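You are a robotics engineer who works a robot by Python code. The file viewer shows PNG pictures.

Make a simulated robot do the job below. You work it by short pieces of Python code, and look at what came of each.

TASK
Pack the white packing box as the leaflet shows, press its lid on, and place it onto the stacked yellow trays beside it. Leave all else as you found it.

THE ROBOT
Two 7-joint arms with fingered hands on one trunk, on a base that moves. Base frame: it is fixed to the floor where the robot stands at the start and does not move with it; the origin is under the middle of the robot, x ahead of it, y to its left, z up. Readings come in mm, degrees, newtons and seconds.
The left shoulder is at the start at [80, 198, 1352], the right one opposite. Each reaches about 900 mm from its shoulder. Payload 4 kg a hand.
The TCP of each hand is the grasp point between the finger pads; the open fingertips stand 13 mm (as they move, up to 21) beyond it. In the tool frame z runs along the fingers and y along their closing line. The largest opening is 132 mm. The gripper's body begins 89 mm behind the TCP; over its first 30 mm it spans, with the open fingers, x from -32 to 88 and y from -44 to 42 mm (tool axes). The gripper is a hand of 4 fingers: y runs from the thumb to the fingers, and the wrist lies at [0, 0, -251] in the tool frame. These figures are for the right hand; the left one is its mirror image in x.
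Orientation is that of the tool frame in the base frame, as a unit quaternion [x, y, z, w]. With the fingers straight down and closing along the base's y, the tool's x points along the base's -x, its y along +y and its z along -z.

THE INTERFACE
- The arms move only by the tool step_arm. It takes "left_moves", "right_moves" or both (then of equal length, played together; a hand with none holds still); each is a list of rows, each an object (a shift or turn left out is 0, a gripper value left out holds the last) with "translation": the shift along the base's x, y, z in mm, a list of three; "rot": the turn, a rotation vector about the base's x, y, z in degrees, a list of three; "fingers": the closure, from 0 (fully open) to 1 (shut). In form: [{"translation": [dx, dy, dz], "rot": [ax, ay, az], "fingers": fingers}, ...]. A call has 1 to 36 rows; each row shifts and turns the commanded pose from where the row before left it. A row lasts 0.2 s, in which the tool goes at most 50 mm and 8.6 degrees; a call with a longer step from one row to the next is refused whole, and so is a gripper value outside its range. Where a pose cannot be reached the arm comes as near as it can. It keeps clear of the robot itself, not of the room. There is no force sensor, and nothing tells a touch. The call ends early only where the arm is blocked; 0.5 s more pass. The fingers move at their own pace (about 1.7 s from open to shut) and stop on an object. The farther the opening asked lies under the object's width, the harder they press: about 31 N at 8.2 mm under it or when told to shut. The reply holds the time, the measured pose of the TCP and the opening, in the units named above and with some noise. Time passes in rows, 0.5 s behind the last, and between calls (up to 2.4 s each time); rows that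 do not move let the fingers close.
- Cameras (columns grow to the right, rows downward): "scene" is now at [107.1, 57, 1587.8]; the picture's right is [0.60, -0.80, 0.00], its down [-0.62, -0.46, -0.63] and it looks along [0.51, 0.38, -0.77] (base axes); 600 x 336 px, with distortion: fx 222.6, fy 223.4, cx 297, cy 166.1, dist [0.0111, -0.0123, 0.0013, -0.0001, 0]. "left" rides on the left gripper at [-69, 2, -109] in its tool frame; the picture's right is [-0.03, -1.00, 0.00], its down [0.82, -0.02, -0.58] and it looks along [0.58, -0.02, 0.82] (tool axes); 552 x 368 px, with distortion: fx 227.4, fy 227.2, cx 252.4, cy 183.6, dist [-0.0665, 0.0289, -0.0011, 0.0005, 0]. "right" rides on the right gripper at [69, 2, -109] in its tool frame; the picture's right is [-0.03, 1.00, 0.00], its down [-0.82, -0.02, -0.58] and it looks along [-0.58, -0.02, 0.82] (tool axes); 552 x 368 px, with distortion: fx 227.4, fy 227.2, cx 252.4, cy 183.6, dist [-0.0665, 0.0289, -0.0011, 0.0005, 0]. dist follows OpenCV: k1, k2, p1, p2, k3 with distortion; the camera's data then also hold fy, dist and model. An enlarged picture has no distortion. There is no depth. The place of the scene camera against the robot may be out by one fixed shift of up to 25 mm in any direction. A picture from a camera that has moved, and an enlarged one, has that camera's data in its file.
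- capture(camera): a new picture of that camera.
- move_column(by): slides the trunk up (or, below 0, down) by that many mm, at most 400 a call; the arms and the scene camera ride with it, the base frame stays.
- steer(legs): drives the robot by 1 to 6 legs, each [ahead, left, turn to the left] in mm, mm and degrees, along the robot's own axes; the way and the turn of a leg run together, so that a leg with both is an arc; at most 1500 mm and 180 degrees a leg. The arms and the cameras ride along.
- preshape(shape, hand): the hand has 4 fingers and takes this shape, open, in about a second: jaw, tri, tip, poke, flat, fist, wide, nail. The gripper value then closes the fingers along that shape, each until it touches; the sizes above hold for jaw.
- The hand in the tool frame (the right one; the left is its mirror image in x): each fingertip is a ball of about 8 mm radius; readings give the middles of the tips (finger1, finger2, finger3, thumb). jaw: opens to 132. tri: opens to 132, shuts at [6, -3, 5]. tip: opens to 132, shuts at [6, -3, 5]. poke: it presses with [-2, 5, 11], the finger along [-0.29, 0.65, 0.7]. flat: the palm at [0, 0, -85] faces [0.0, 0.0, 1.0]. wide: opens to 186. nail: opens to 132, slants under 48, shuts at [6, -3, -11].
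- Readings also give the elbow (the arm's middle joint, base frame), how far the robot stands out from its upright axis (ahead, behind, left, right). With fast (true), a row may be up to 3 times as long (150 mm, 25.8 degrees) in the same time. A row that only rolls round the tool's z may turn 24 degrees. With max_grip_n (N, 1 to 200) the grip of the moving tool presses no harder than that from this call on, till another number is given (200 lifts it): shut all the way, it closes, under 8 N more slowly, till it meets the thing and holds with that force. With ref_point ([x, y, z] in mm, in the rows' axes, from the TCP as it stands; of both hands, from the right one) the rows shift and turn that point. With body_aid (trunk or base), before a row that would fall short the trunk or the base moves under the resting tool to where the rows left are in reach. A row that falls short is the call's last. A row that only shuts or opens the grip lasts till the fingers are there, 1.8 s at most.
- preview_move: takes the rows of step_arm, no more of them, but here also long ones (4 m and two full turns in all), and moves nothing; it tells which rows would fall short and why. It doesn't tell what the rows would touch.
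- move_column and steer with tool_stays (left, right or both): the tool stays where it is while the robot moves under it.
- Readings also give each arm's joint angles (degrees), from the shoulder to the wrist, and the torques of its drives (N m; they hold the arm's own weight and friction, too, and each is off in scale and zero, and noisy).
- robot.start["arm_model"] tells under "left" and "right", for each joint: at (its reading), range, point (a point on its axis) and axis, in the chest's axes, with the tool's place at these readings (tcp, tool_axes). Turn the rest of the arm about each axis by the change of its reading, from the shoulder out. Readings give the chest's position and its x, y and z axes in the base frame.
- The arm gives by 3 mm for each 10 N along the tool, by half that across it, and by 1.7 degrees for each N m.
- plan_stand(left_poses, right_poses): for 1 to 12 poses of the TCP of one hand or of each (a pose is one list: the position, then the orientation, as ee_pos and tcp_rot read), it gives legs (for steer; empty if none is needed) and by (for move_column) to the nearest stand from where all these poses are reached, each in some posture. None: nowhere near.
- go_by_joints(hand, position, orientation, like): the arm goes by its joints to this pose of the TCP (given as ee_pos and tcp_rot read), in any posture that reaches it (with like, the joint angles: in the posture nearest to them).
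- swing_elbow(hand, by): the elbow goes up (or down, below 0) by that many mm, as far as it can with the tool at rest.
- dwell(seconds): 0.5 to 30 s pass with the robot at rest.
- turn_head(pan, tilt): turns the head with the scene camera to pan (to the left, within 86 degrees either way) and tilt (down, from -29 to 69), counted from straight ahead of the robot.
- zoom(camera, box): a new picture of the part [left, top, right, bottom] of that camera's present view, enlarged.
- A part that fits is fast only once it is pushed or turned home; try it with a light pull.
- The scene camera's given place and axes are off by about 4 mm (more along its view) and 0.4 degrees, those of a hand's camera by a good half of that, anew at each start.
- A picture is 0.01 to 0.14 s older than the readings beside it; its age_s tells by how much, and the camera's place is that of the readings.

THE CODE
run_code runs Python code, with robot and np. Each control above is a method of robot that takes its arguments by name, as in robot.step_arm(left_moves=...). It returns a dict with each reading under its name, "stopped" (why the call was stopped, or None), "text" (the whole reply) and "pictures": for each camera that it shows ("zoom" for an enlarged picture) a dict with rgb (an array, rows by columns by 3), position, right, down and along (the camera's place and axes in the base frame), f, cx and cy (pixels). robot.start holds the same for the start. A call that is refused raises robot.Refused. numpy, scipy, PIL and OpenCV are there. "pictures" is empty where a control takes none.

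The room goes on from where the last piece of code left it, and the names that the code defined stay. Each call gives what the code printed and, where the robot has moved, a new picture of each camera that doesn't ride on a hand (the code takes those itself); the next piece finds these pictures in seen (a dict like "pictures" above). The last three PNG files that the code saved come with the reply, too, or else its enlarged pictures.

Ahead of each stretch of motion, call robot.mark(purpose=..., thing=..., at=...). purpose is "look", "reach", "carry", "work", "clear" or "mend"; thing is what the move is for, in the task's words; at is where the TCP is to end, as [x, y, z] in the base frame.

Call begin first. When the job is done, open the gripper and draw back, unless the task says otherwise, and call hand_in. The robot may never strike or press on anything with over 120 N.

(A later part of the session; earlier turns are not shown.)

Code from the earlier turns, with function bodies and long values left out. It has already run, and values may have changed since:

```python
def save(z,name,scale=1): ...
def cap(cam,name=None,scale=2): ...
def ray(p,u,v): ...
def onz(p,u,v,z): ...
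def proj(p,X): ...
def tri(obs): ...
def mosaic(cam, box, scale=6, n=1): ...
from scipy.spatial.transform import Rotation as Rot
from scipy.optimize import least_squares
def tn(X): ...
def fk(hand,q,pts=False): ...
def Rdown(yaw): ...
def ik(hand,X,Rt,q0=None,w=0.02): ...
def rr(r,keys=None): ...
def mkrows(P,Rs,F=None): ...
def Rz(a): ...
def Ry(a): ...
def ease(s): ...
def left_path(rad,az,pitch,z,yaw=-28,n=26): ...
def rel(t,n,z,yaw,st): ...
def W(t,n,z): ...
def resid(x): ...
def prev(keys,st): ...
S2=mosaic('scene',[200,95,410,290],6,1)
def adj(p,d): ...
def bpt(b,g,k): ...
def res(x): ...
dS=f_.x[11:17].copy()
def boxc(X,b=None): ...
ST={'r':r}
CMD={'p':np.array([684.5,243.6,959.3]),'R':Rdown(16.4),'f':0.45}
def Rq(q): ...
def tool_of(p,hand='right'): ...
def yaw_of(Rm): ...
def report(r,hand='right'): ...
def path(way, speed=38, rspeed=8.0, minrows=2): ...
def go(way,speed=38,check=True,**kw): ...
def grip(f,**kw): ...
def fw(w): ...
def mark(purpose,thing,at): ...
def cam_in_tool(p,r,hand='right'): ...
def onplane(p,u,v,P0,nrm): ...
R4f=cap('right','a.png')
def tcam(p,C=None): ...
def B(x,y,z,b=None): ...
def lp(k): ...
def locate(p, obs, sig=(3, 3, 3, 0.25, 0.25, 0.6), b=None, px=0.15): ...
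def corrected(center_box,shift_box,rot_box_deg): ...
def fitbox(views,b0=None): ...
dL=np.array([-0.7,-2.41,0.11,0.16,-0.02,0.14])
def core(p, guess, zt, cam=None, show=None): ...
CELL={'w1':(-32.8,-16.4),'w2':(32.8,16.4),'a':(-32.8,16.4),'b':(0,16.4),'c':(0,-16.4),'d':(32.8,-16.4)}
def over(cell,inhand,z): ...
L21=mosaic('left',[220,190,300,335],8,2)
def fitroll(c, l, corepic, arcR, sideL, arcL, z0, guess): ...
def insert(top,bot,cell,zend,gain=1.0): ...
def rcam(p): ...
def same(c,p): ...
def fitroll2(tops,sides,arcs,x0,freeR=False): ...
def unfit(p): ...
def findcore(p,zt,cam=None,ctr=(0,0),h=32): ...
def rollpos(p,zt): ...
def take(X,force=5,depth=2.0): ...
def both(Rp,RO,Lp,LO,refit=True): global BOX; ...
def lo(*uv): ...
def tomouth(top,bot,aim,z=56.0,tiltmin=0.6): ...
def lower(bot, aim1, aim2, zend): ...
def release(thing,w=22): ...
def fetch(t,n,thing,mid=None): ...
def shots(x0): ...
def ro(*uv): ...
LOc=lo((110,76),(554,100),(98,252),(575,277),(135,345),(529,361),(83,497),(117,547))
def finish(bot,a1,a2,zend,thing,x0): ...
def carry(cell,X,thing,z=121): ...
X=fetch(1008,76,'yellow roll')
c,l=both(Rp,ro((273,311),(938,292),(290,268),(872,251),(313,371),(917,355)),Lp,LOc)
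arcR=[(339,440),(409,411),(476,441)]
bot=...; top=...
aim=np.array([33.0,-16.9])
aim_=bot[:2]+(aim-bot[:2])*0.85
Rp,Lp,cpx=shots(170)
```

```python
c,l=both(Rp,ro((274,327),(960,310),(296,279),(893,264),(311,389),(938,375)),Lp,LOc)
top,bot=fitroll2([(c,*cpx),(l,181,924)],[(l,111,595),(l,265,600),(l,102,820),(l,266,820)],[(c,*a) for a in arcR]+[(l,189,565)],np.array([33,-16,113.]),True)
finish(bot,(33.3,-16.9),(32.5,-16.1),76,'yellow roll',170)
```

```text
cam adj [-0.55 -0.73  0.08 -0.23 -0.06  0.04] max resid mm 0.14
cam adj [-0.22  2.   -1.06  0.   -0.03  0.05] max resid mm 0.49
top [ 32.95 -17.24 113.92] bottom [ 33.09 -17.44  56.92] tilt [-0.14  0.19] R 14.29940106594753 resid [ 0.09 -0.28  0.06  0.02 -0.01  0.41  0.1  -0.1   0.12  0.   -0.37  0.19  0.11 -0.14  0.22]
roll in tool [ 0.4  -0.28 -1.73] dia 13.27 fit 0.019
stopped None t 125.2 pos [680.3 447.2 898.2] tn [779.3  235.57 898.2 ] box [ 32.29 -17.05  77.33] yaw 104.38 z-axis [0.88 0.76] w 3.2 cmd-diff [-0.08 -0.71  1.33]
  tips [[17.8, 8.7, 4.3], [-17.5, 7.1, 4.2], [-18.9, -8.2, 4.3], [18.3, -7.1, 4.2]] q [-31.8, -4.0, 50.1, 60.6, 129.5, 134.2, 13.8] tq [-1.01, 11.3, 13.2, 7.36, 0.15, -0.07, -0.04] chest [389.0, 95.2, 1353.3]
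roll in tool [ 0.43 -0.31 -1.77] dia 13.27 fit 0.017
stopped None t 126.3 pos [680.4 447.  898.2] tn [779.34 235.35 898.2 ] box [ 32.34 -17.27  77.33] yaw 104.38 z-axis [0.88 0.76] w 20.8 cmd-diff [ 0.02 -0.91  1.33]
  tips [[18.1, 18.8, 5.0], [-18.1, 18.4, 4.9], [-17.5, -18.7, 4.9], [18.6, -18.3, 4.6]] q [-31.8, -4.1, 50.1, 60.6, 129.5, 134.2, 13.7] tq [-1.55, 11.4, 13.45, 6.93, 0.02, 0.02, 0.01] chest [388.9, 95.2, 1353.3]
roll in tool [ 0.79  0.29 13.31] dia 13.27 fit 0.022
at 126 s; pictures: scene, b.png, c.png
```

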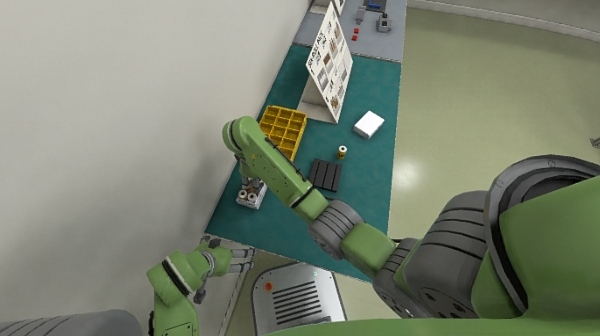

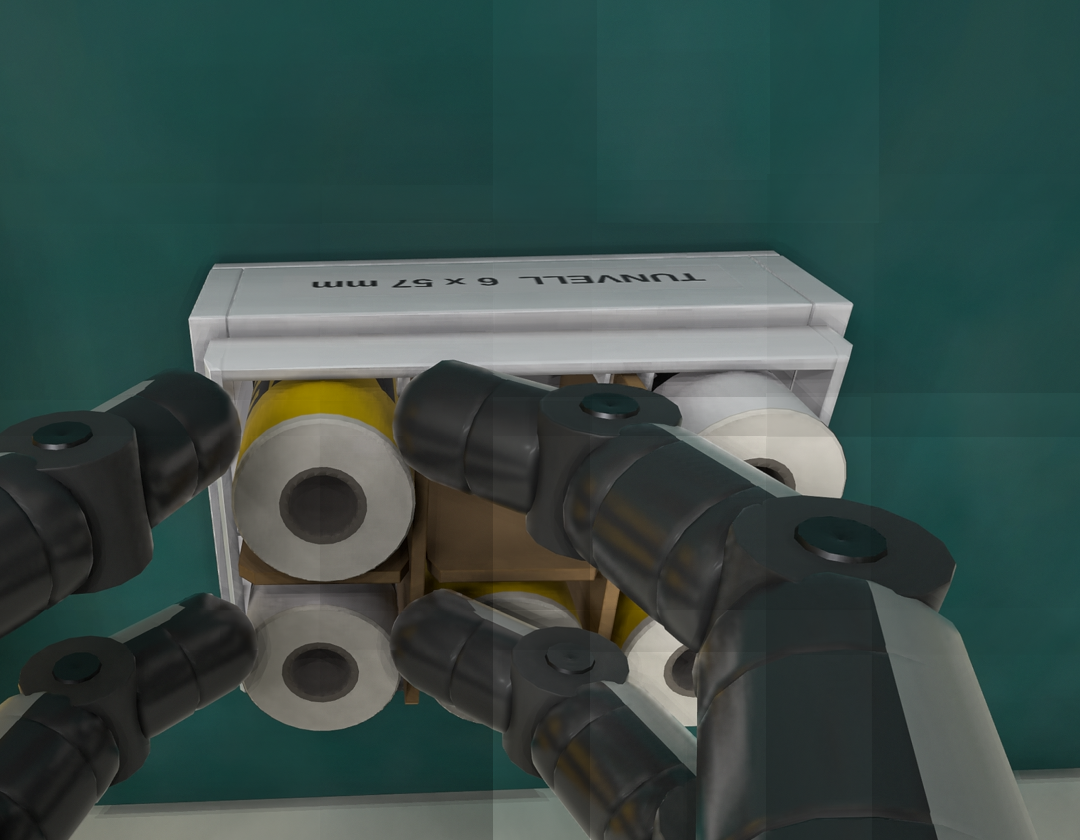

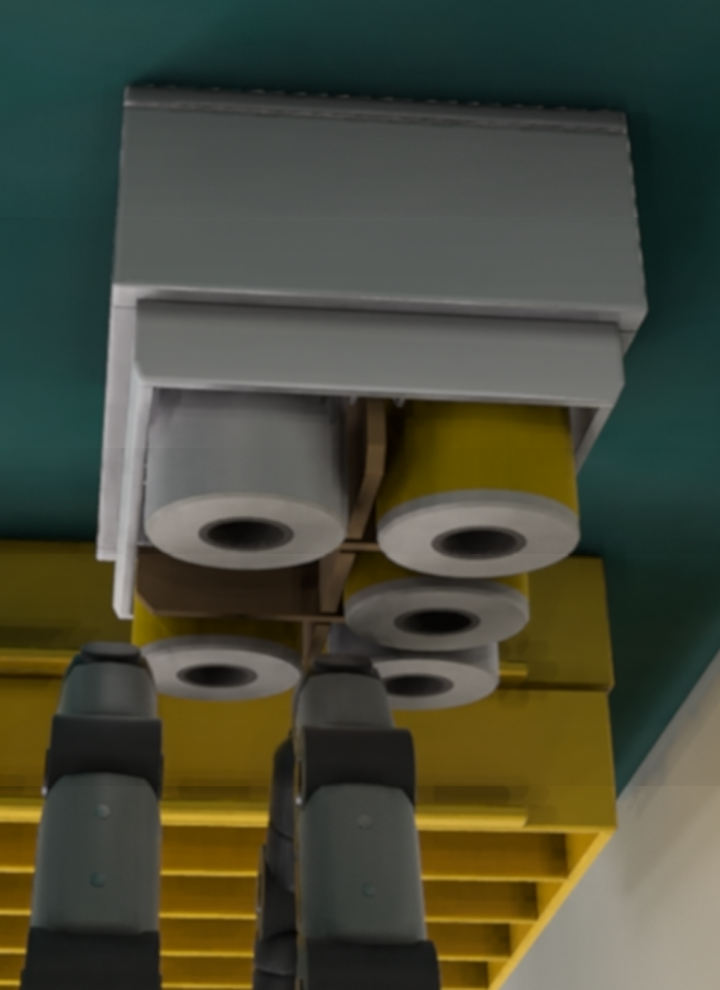

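```python
X=fetch(989,-20,'yellow roll')
OFF=np.array([0.5,-0.9,0])
carry('c',X,'yellow roll')
Rp,Lp,cpx=shots(140)
```

```text
stopped None t 129.9 pos [954.2 260.  901.5] tn [988.75 -21.71 901.5 ] box [ 250.28 -267.15   80.63] yaw 104.38 z-axis [-0.18  0.14] w 39.4 cmd-diff [ 0.25 -1.71  1.5 ]
  tips [[17.9, 28.0, 5.0], [-18.2, 28.6, 4.6], [-18.0, -27.8, 5.0], [18.5, -27.6, 5.0]] q [12.8, -6.9, 59.4, 51.7, 132.2, 131.5, -28.7] tq [-1.89, 10.91, 13.98, 6.99, -0.03, 0.06, 0.08] chest [390.9, 94.9, 1352.7]
roll in tool [ 0.46  0.01 20.79] dia 13.28 fit 0.013
stopped None t 131.2 pos [953.4 259.8 877. ] tn [987.93 -21.68 877.  ] box [ 249.45 -267.14   56.13] yaw 104.54 z-axis [-0.18  0.14] w 39.4 cmd-diff [-0.66 -1.47  0.29]
  tips [[17.9, 28.0, 5.0], [-18.2, 28.6, 4.6], [-18.0, -27.8, 5.0], [18.5, -27.6, 5.0]] q [12.8, -5.9, 55.2, 52.3, 135.2, 126.9, -25.9] tq [-1.36, 10.94, 13.52, 7.06, 0.1, -0.09, 0.02] chest [390.8, 94.9, 1352.7]
roll in tool [ 0.36 -0.19 -2.1 ] dia 13.27 fit 0.018
stopped None t 132.9 pos [953.  260.6 876.3] tn [987.77 -20.8  876.3 ] box [ 249.27 -266.26   55.43] yaw 104.54 z-axis [-0.18  0.14] w 3.8 cmd-diff [-1.06 -0.67 -0.41]
  tips [[18.0, 10.2, 3.6], [-17.5, 13.3, 5.9], [-17.8, -8.9, 5.2], [17.2, -7.1, 4.7]] q [12.8, -6.0, 55.1, 52.3, 135.2, 126.8, -25.8] tq [-1.55, 11.44, 13.58, 7.07, 0.08, 0.01, 0.02] chest [390.8, 94.9, 1352.7]
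roll in tool [-0.63  1.69 -2.9 ] dia 13.27 fit 0.021
stopped None t 137.0 pos [651.2 437.3 941.6] tn [748.58 234.34 941.6 ] box [  1.64 -19.31 120.73] yaw 104.38 z-axis [-0.18  0.14] w 4.1 cmd-diff [-0.19 -1.48 -0.27]
  tips [[17.8, 8.7, 4.1], [-17.5, 10.7, 4.6], [-17.5, -8.5, 3.8], [19.0, -6.2, 3.6]] q [-34.8, -7.3, 57.5, 62.9, 119.5, 148.7, 6.1] tq [-1.59, 10.88, 13.62, 6.79, 0.09, 0.0, -0.03] chest [389.7, 94.9, 1351.3]
roll in tool [ 0.27  1.18 -4.89] dia 13.27 fit 0.014
core px [[560.52 717.47]]
at 137 s; pictures: scene, a.png, b.png, c.png
```

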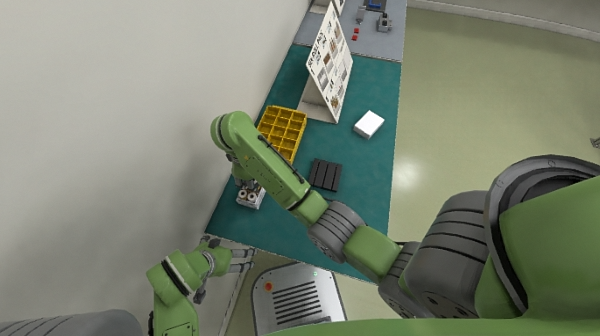

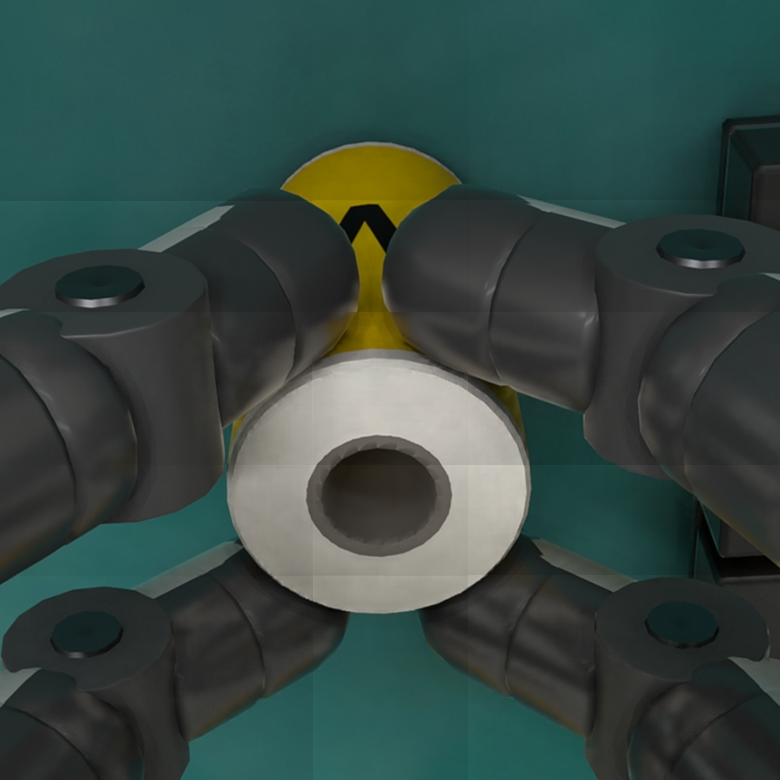

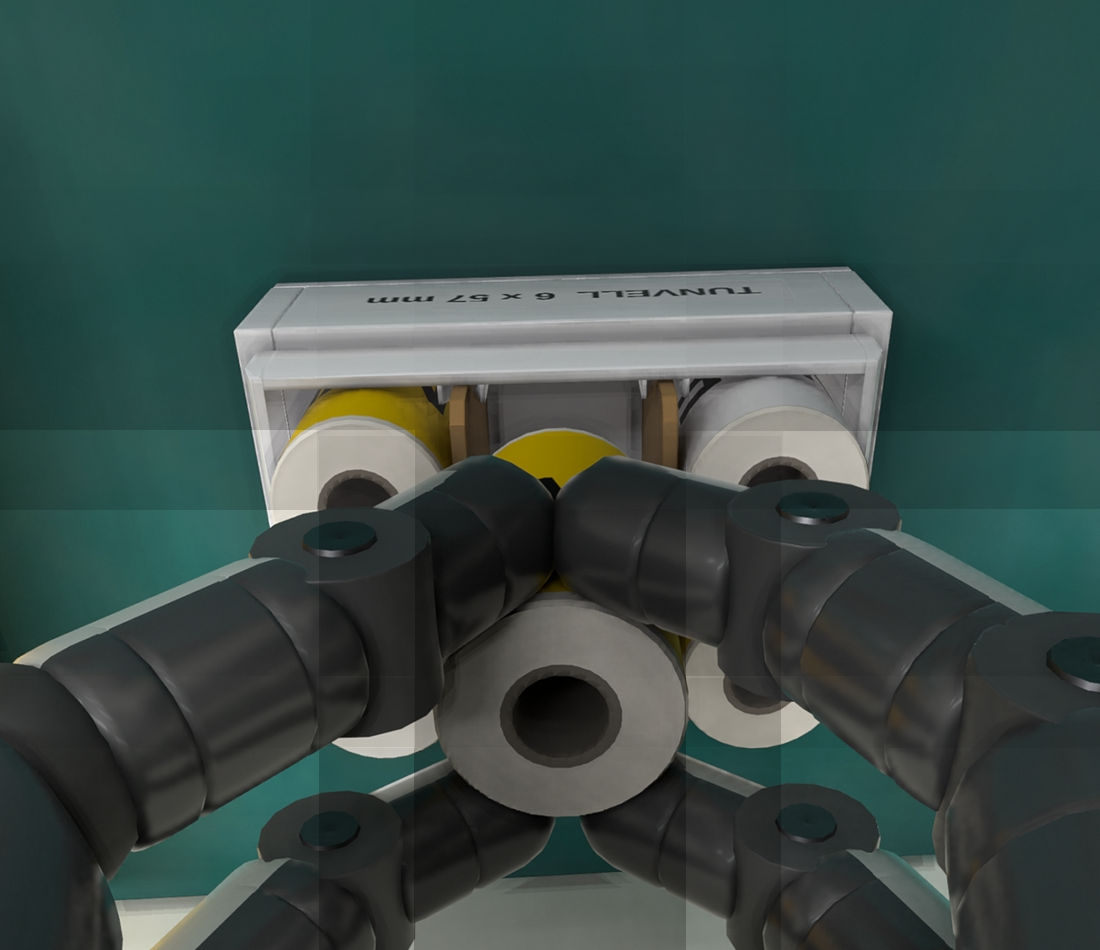

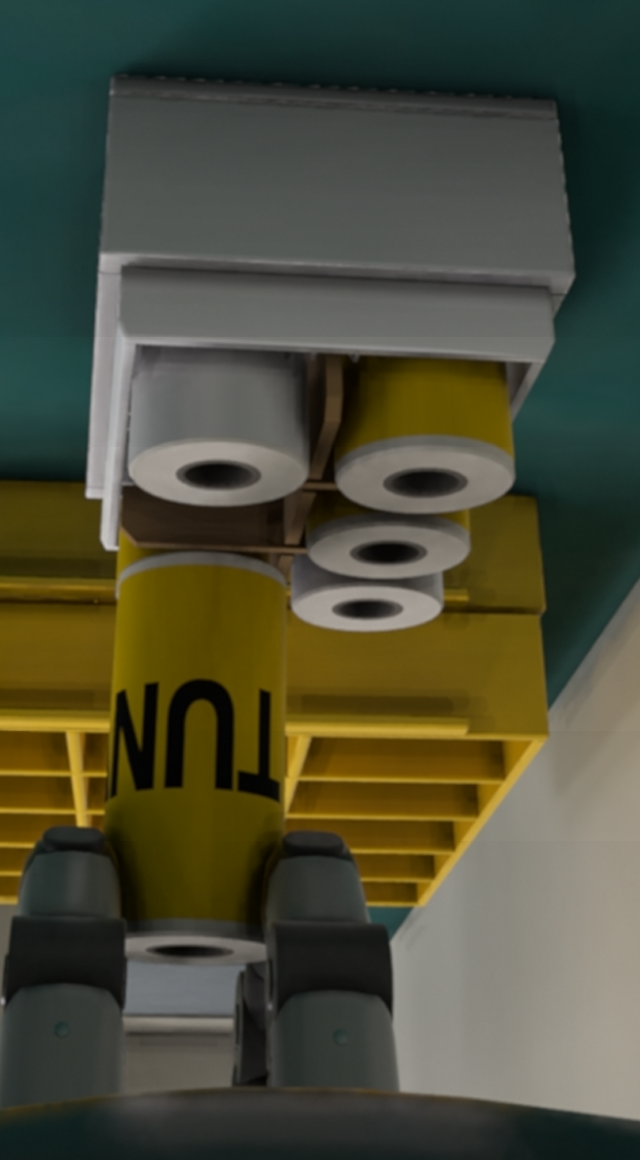

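```python
c,l=both(Rp,ro((233,331),(893,311),(277,284),(850,267),(263,390),(864,373)),Lp,LOc)
arcR=[(497,452),(558,428),(620,453)]
top,bot=fitroll2([(c,*cpx),(l,196,950)],[(l,117,585),(l,287,590),(l,105,820),(l,284,820)],[(c,*a) for a in arcR]+[(l,203,551)],np.array([0,-16,122.]),True)
print('div tops',[onz(c,u,v,54.3) for u,v in [(456,425),(459,460),(670,420),(670,460)]])
aim=np.array([0.0,-16.9]); aim_=bot[:2]+(aim-bot[:2])*0.85
r=tomouth(top,bot,aim_,z=56.6,tiltmin=0.9)
Rp,Lp,cpx=shots(140)
```

```text
cam adj [-1.55 -0.49  1.26 -0.16 -0.24 -0.1 ] max resid mm 0.33
cam adj [-0.12  1.97 -1.07  0.   -0.02  0.05] max resid mm 0.49
top [  0.58 -17.   122.02] bottom [  1.19 -16.81  65.03] tilt [-0.61 -0.19] R 14.168647208009352 resid [ 0.05 -0.48  0.01 -0.    0.09 -0.    0.65 -0.36 -0.04 -0.28 -0.12  0.5   0.24  0.42 -0.35]
div tops [array([ 16.59, -28.07,  54.3 ]), array([ 16.58, -22.5 ,  54.3 ]), array([-16.49, -27.92,  54.3 ]), array([-16.66, -21.57,  54.3 ])]
stopped None t 138.1 pos [649.7 439.6 932.8] tn [747.8  236.97 932.8 ] box [  0.76 -16.71 111.93] yaw 104.54 z-axis [-0.09  0.07] w 4.1 cmd-diff [-0.73  1.15 -0.64]
  tips [[17.8, 8.7, 4.1], [-17.5, 10.7, 4.6], [-17.5, -8.5, 3.8], [19.0, -6.2, 3.6]] q [-35.1, -7.3, 56.0, 63.2, 121.8, 145.7, 8.7] tq [-0.95, 10.49, 13.51, 7.03, 0.07, 0.12, -0.03] chest [388.8, 94.7, 1354.8]
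roll in tool [ 0.27  1.17 -4.89] dia 13.27 fit 0.016
core px [[560.43 717.44]]
at 138 s; pictures: scene, b.png, c.png
```

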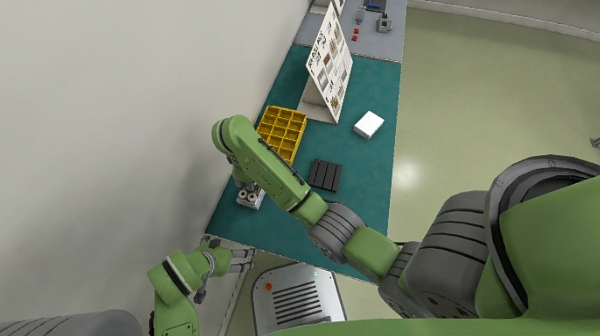

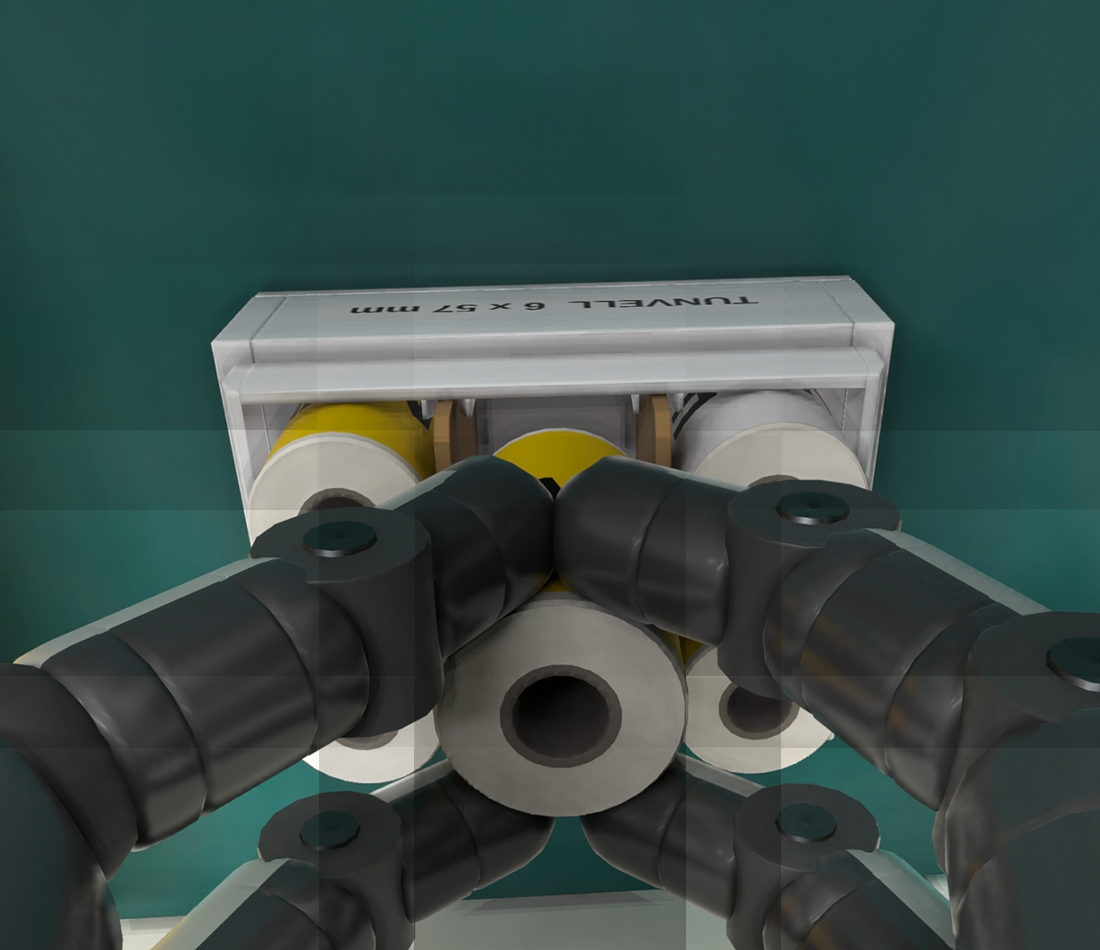

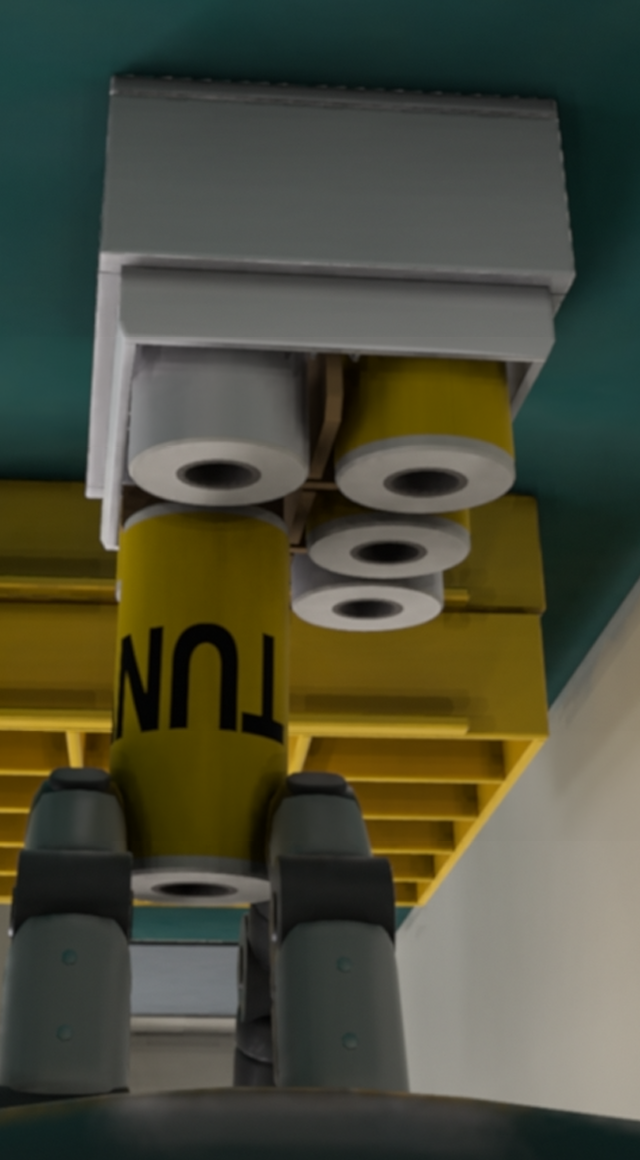

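```python
c,l=both(Rp,ro((210,342),(896,321),(258,294),(848,276),(241,405),(865,388)),Lp,LOc)
top,bot=fitroll2([(c,*cpx),(l,196,889)],[(l,120,540),(l,289,545),(l,110,760),(l,287,760)],[(c,*a) for a in arcR]+[(l,135,514),(l,275,515)],np.array([0,-16,113.]),True)
finish(bot,(0.0,-16.9),(0.0,-16.1),75.5,'yellow roll',115)
SLid=mosaic('scene',[345,103,395,148],20,3); save(SLid,'a.png')
```

```text
cam adj [ 0.22 -0.13  0.09 -0.37  0.    0.02] max resid mm 0.41
cam adj [-0.22  1.99 -1.06  0.   -0.02  0.05] max resid mm 0.49
top [ -0.79 -17.   114.04] bottom [ -0.31 -16.53  57.05] tilt [-0.48 -0.47] R 14.17571317304058 resid [ 0.05  0.07 -0.02 -0.01 -0.01  0.29  0.04 -0.41 -0.05 -0.24 -0.14 -0.11  0.66  0.19  0.22 -0.09]
roll in tool [ 0.36  1.16 -4.99] dia 13.26 fit 0.025
stopped None t 140.5 pos [650.5 438.  896.8] tn [748.11 235.21 896.8 ] box [  1.13 -18.46  75.93] yaw 104.38 z-axis [-0.18  0.14] w 4.1 cmd-diff [-0.13 -0.95  0.43]
  tips [[17.8, 8.7, 4.1], [-17.5, 10.7, 4.6], [-17.5, -8.5, 3.8], [19.0, -6.2, 3.6]] q [-34.8, -5.4, 47.9, 65.5, 127.8, 137.8, 14.5] tq [-2.2, 10.74, 12.66, 7.17, 0.11, -0.06, 0.05] chest [388.9, 94.6, 1354.8]
roll in tool [ 0.32  1.14 -4.91] dia 13.27 fit 0.017
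stopped None t 141.5 pos [650.3 437.7 896.6] tn [747.83 234.98 896.6 ] box [  0.87 -18.7   75.73] yaw 104.54 z-axis [-0.18  0.14] w 21.5 cmd-diff [-0.33 -1.25  0.23]
  tips [[17.8, 17.8, 4.5], [-18.1, 18.1, 5.3], [-18.3, -18.8, 4.5], [19.2, -18.4, 5.0]] q [-34.9, -5.5, 47.9, 65.5, 127.8, 137.8, 14.6] tq [-1.53, 11.34, 13.18, 6.81, 0.03, -0.01, 0.03] chest [388.8, 94.6, 1354.8]
roll in tool [-32.58   0.43  12.67] dia 13.26 fit 0.023
at 142 s; pictures: scene, b.png, c.png, a.png
```

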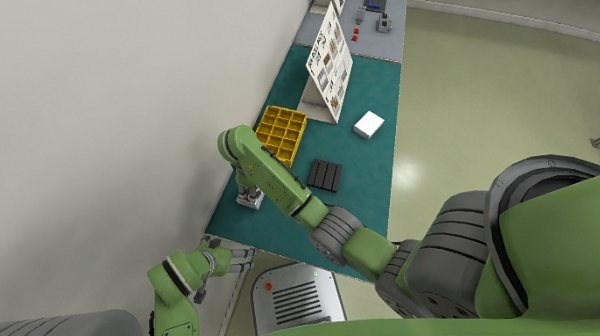

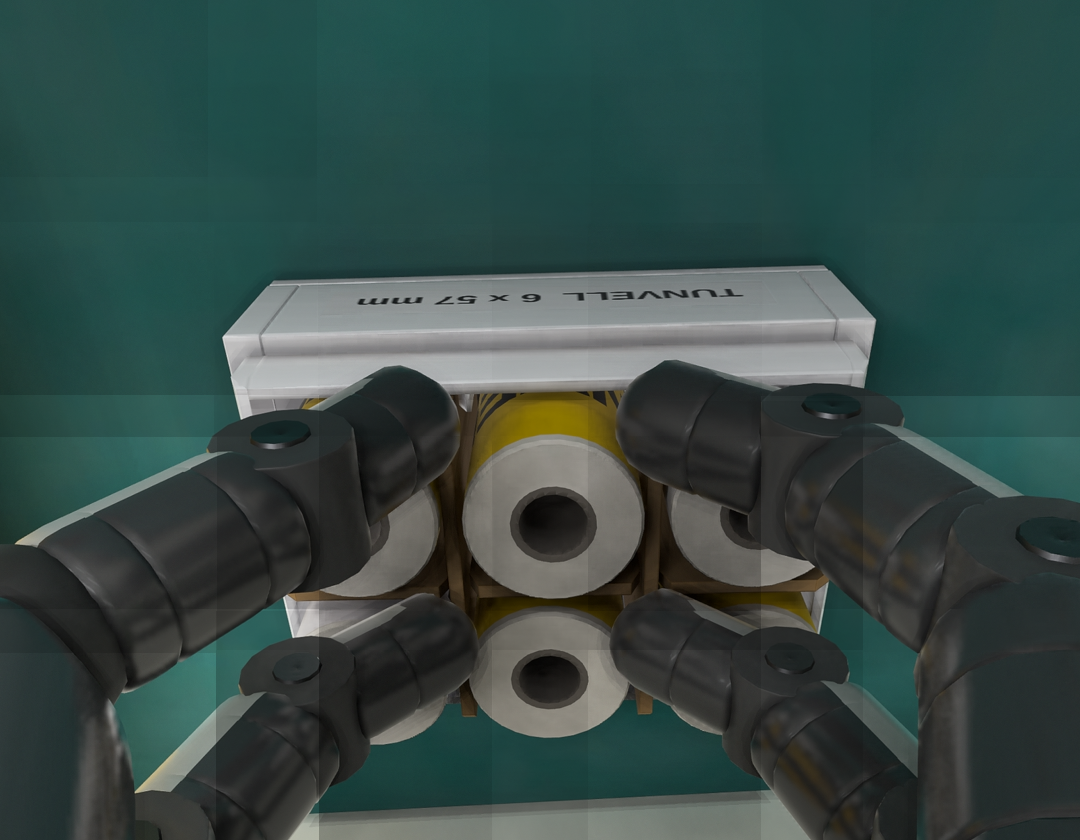

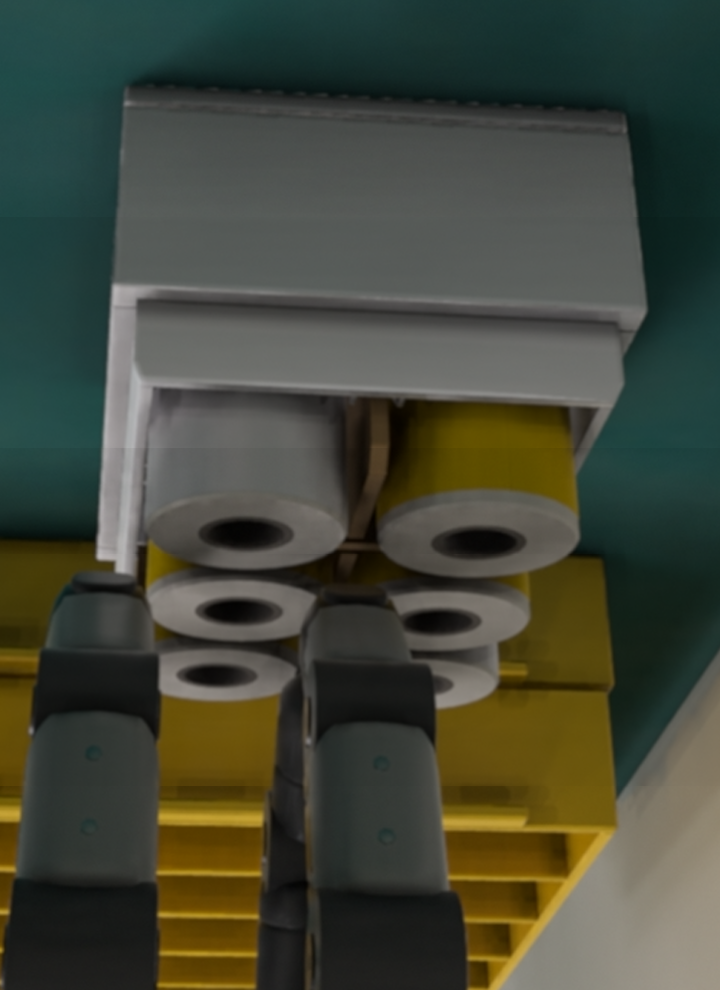

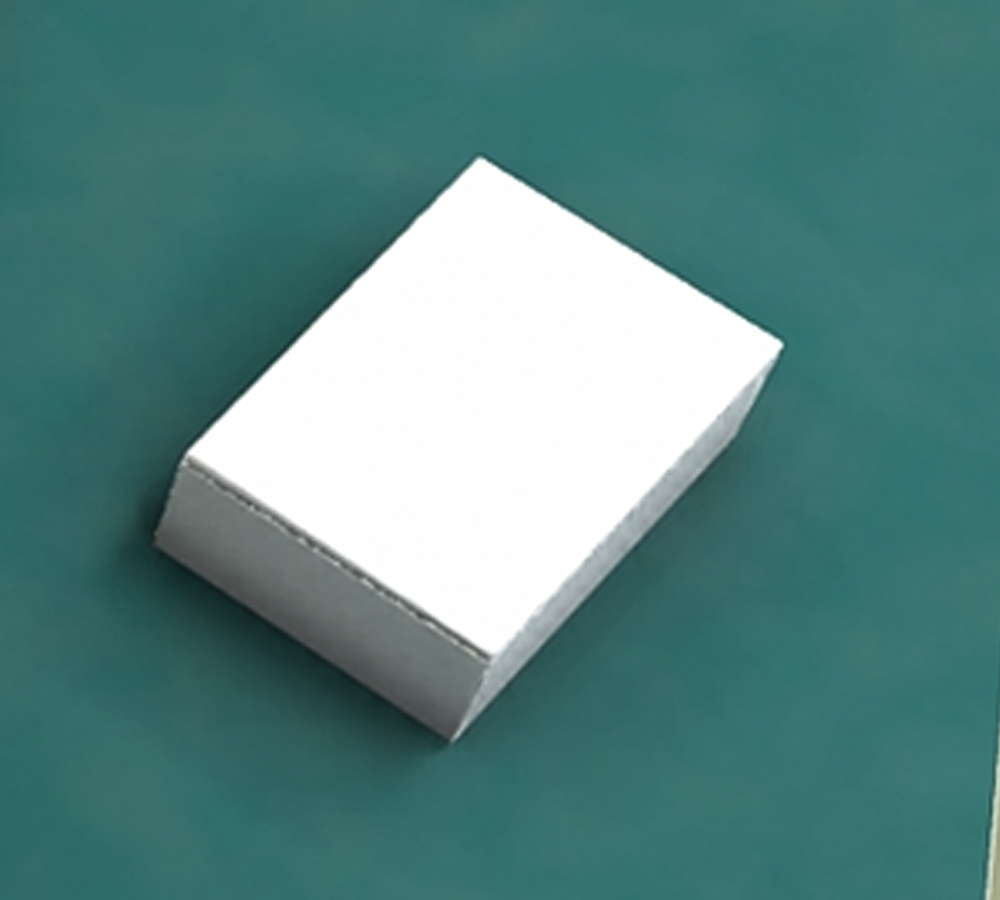

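```python
Sl=adj(SLid,dS); S2a=adj(S2,dS)
print('check w2',tn(onz(S2a,1087,337,880)),'(true 1018,-162)  y4',tn(onz(S2a,858,321,880)),'(989,-21)')
bots=[onz(Sl,u,v,822) for u,v in [(155,542),(453,741),(733,440)]]
for h in (30,32,34):
    Q=np.array([onz(Sl,u,v,822+h) for u,v in [(189,453),(481,156),(783,345),(494,655)]])
    print(h,[tn(q)[:2] for q in Q],np.linalg.norm(Q[1]-Q[0]),np.linalg.norm(Q[2]-Q[1]),'centre',tn(Q.mean(0)),'yaw',np.degrees(np.arctan2(*(Q[1]-Q[0]+Q[2]-Q[3])[[1,0]])))
print([tn(b) for b in bots])
# trays: corners of the top rim from the head camera and the hand camera
for nm,a,b in [('near -n top',(545,393),(R4f,833/2,288/2)),('near -n foot',(540,437),(R4f,755/2,221/2))]:
    print(nm,tn(tri([(S2a,*a),(rcam(b[0]),*b[1:])])[0]))
print('near +n top',tn(tri([(S2a,284,328),(adj(L21,dL),547,738)])[0]))
for z in (883,886): print([tn(onz(S2a,u,v,z)) for u,v in [(284,328),(406,65),(638,114),(545,393)]])
```

```text
check w2 [1010.62 -159.65  880.  ] (true 1018,-162)  y4 [983.62 -21.41 880.  ] (989,-21)
30 [array([1129.47,  -48.28]), array([1227.23,  -96.45]), array([1192.14, -163.95]), array([1095.12, -115.3 ])] 108.98390247064702 76.07824508331323 centre [1160.99 -106.    852.  ] yaw -9.931427488169936
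32 [array([1127.75,  -48.09]), array([1225.24,  -96.13]), array([1190.25, -163.44]), array([1093.49, -114.92])] 108.68492917950772 75.86954120318924 centre [1159.18 -105.64  854.  ] yaw -9.931427488169936
34 [array([1126.02,  -47.9 ]), array([1223.24,  -95.8 ]), array([1188.35, -162.93]), array([1091.85, -114.54])] 108.38595588836797 75.66083732306527 centre [1157.36 -105.29  856.  ] yaw -9.931427488169954
[array([1129.58,  -47.88,  822.  ]), array([1095.27, -115.44,  822.  ]), array([1191.05, -163.64,  822.  ])]
near -n top [882.88 151.68 877.58]
near -n foot [883.16 156.67 816.45]
near +n top [881.21 320.64 880.41]
[array([879.74, 318.72, 883.  ]), array([1105.09,  318.44,  883.  ]), array([1106.15,  152.15,  883.  ]), array([879.31, 150.57, 883.  ])]
[array([878.1 , 317.43, 886.  ]), array([1102.48,  317.16,  886.  ]), array([1103.53,  151.59,  886.  ]), array([877.67, 150.01, 886.  ])]
at 142 s; pictures: none, as the robot has not moved
```

```python
p0=CMD['p'].copy()
for tt,zz in [(1167,849),(1160,849),(1150,849),(1167,880)]:
    tgt=W(tt,-107+(1167-tt)*0.49,zz)
    rows,_=path([(p0+[0,0,18],None,None),(W(900,100,925),Rdown(60),fw(80)),(tgt+W(-25,12,45),Rdown(-9.9),fw(100)),(tgt,None,None)],speed=38)
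    print(tt,zz,len(rows),robot.preview_move(right_moves=rows)['text'].split('\n')[0])
sh=np.array(ST['r']['chest position']); Rb=Rz(46.3)
for dz in (0,-30,-50,-70):
    X=Rb.T@(W(1167,-107,849)-sh-[0,0,dz]); q,e=ik('right',X,Rdown(-9.9-46.3),[24,20,30,40,140,115,70]); print(dz,q,round(e,1))
```

```text
1167 849 19 right hand would fall short: row 19 (row 19: the arm is stretched; short by 5.0 mm and 0.0 degrees; the last pose is in reach with the trunk moved by -50.0 mm; with body_aid the robot looks for a place from which the rows are in reach)
1160 849 19 every row is in reach
1150 849 19 every row is in reach
1167 880 19 every row is in reach
0 [ 25.4   66.8  -11.92  18.89 154.53  86.99  95.44] 5.6
-30 [ 25.4   58.87   0.2   22.05 150.26  97.4   91.16] 0.1
-50 [ 25.39  53.93   7.48  24.58 147.31 103.96  88.2 ] 0.0
-70 [ 25.39  51.22  12.36  26.19 144.76 109.23  85.66] 0.0
at 142 s; pictures: scene
```

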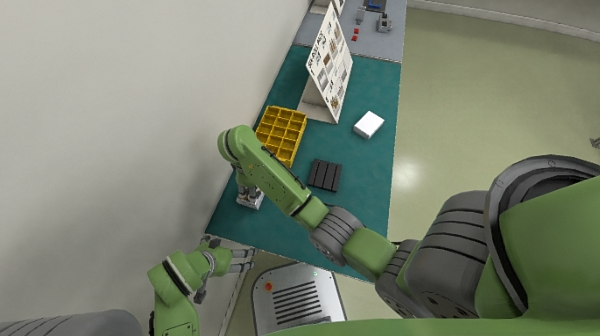

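```python
mark('reach','lid',W(1167,-107,849))
p0=CMD['p'].copy()
r=go([(p0+[0,0,20],None,None),(W(900,105,930),Rdown(62),fw(75)),(W(1165,-106,930),Rdown(-9.9),fw(100))],speed=38,max_grip_n=200)
Rl0=mosaic('right',[130,10,380,260],4,1)
SB=mosaic('scene',[230,168,275,216],20,3); save(SB,'a.png')
r=robot.move_column(by=-45); CMD['p']=CMD['p']+[0,0,-45]; ST['r']=r; report(r); print(r['left_ee_pos'],tn(r['left_ee_pos']))
Rl=mosaic('right',[110,10,400,290],4,1); save(Rl,'b.png')
Lb=mosaic('left',[215,190,305,330],8,2); save(Lb,'c.png')
```

```text
stopped None t 146.3 pos [1147.4  228.7  928.7] tn [1165.1 -106.6  928.7] box [ 429.39 -346.05  107.83] yaw -10.10 z-axis [ 0.11 -0.01] w 99.3 cmd-diff [ 0.27 -0.54 -1.3 ]
  tips [[18.7, 59.0, 5.6], [-17.8, 57.1, 5.6], [-17.4, -58.2, 6.1], [18.3, -58.5, 5.3]] q [25.5, 49.8, 7.6, 38.4, 140.3, 117.7, 81.4] tq [-1.91, 20.22, 13.63, 6.94, 0.12, -0.07, 0.07] chest [392.0, 96.2, 1355.2]
stopped None t 147.6 pos [1147.7  228.8  884.9] tn [1165.42 -106.59  884.9 ] box [ 429.7  -346.03   64.03] yaw -10.10 z-axis [ 0.11 -0.01] w 99.3 cmd-diff [ 0.57 -0.44 -0.1 ]
  tips [[18.7, 59.0, 5.6], [-17.8, 57.1, 5.6], [-17.4, -58.2, 6.1], [18.3, -58.5, 5.3]] q [25.5, 50.2, 6.9, 38.8, 140.2, 117.9, 81.3] tq [-1.56, 20.59, 13.55, 6.94, 0.09, -0.08, 0.05] chest [391.1, 94.4, 1309.6]
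[446.2, 373.2, 861.8] [533.82 231.1  861.8 ]
at 148 s; pictures: scene, a.png, b.png, c.png
```

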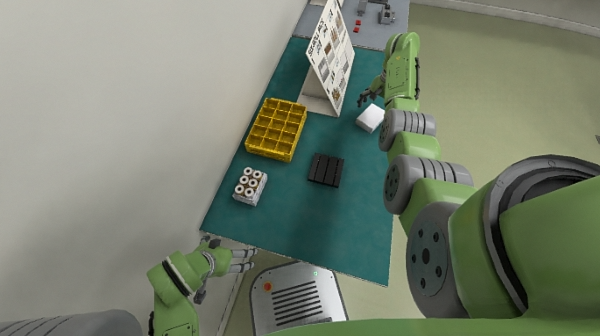

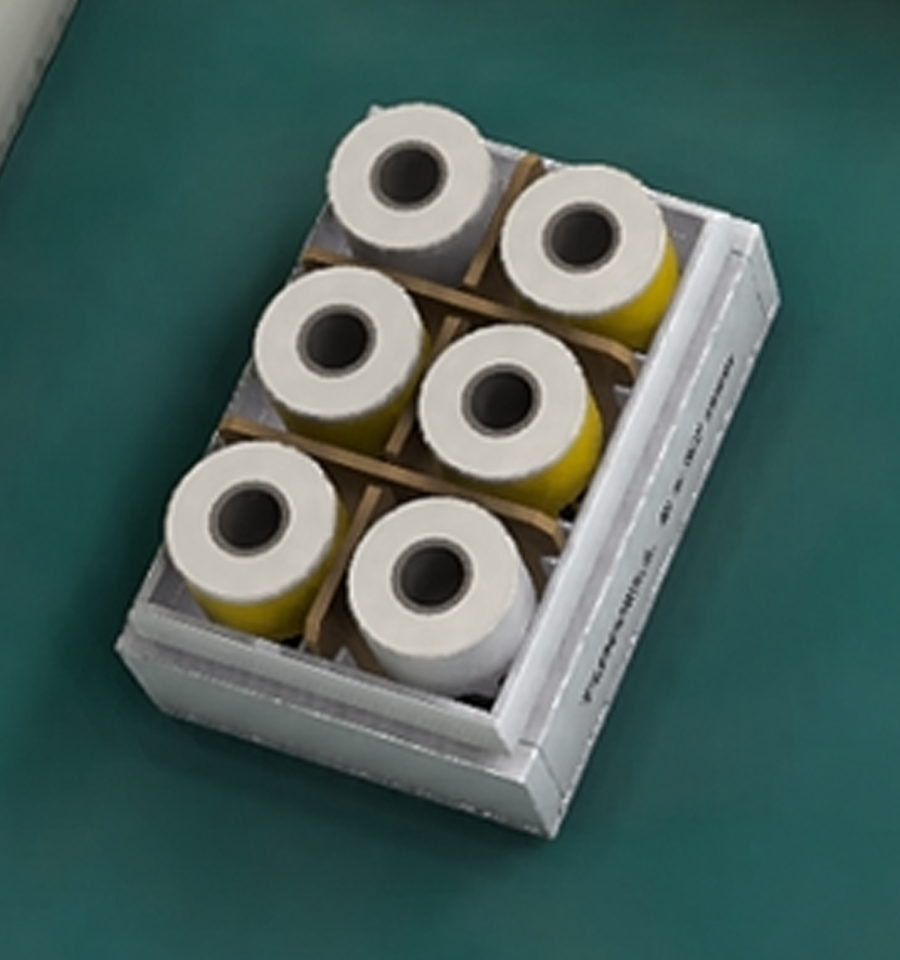

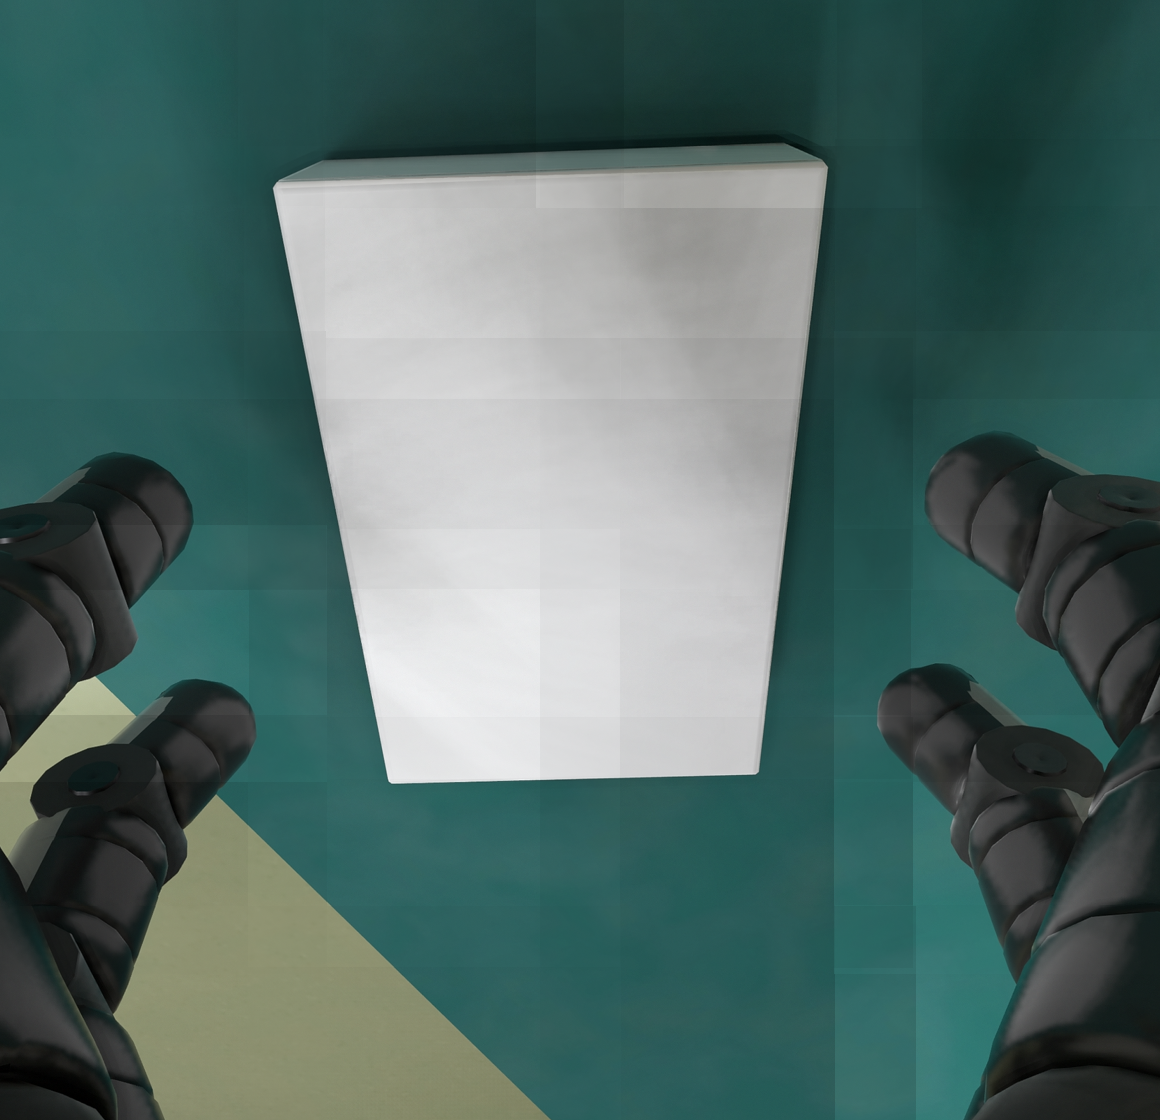

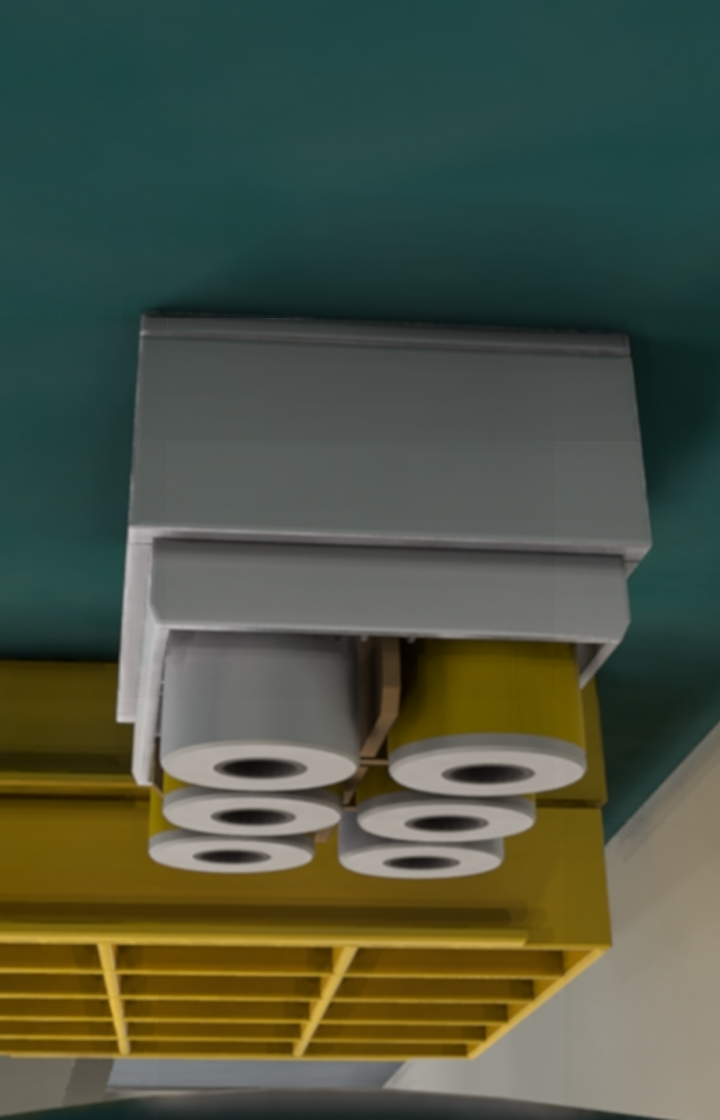

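```python
def fitlid(c,tops,bots,x0,H=31.,frame='tool',extra=[]):
    # tool frame: +x is toward the camera, z down. corners: (sx,sy,u,v)
    def pt(x,sx,sy,dz): return x[:3]+Rot.from_rotvec(np.radians(x[3:6])).as_matrix()@np.array([sx*x[7]/2,sy*75.9/2,dz])
    def res(x):
        out=[(x[6]-H)*0.5,(x[7]-108.5)*2,x[3]*1.0,x[4]*1.0]
        for sx,sy,u,v in tops: out+=list(proj(c,pt(x,sx,sy,0.4))[0]-(u,v))
        for sx,sy,u,v in bots: out+=list(proj(c,pt(x,sx,sy,x[6]))[0]-(u,v))
        return out
    f=least_squares(res,np.r_[x0,0,0,0,H,108.5]); print('lid',f.x,'resid px',np.abs(f.fun).max()); return f.x
xl=fitlid(tcam(Rl),[(1,-1,273,187),(1,1,828,166),(-1,1,760,774),(-1,-1,389,783)],[(1,-1,323,160),(1,1,786,143)],[0,0,30])
```

```text
lid [ -1.07   0.27  33.28  -0.22   0.61  -0.44  31.74 108.43] resid px 1.4189682549160807
at 148 s; pictures: none, as the robot has not moved
```

```python
p=CMD['p']+CMD['R']@np.array([-1.0,0.27,0])+[0,0,-40]
r=go([(p,Rdown(-9.5),None)],speed=12)
r=grip(fw(60),max_grip_n=30)
Rl2=mosaic('right',[90,10,420,320],3,1); save(Rl2,'b.png')
```

```text
stopped None t 148.8 pos [1148.3  228.1  843.4] tn [1165.8  -107.43  843.4 ] box [ 430.11 -346.86   22.53] yaw -9.76 z-axis [0. 0.] w 99.3 cmd-diff [ 0.14 -1.24 -1.6 ]
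  tips [[18.7, 59.0, 5.6], [-17.8, 57.1, 5.6], [-17.4, -58.2, 6.1], [18.3, -58.5, 5.3]] q [25.6, 54.5, -0.1, 33.5, 146.4, 106.4, 86.6] tq [-1.67, 20.27, 14.12, 7.69, -0.05, 0.09, -0.04] chest [391.2, 94.4, 1309.6]
stopped None t 150.0 pos [1148.3  228.   843.3] tn [1165.77 -107.52  843.3 ] box [ 430.08 -346.95   22.43] yaw -9.76 z-axis [0. 0.] w 71.2 cmd-diff [ 0.14 -1.34 -1.7 ]
  tips [[17.6, 41.6, 4.3], [-17.5, 41.3, 4.4], [-17.5, -45.4, 5.2], [19.3, -45.2, 5.5]] q [25.6, 54.4, -0.1, 33.7, 146.3, 106.4, 86.5] tq [-1.68, 20.44, 14.03, 7.17, 0.01, 0.02, -0.03] chest [391.2, 94.4, 1309.6]
at 150 s; pictures: scene, b.png
```

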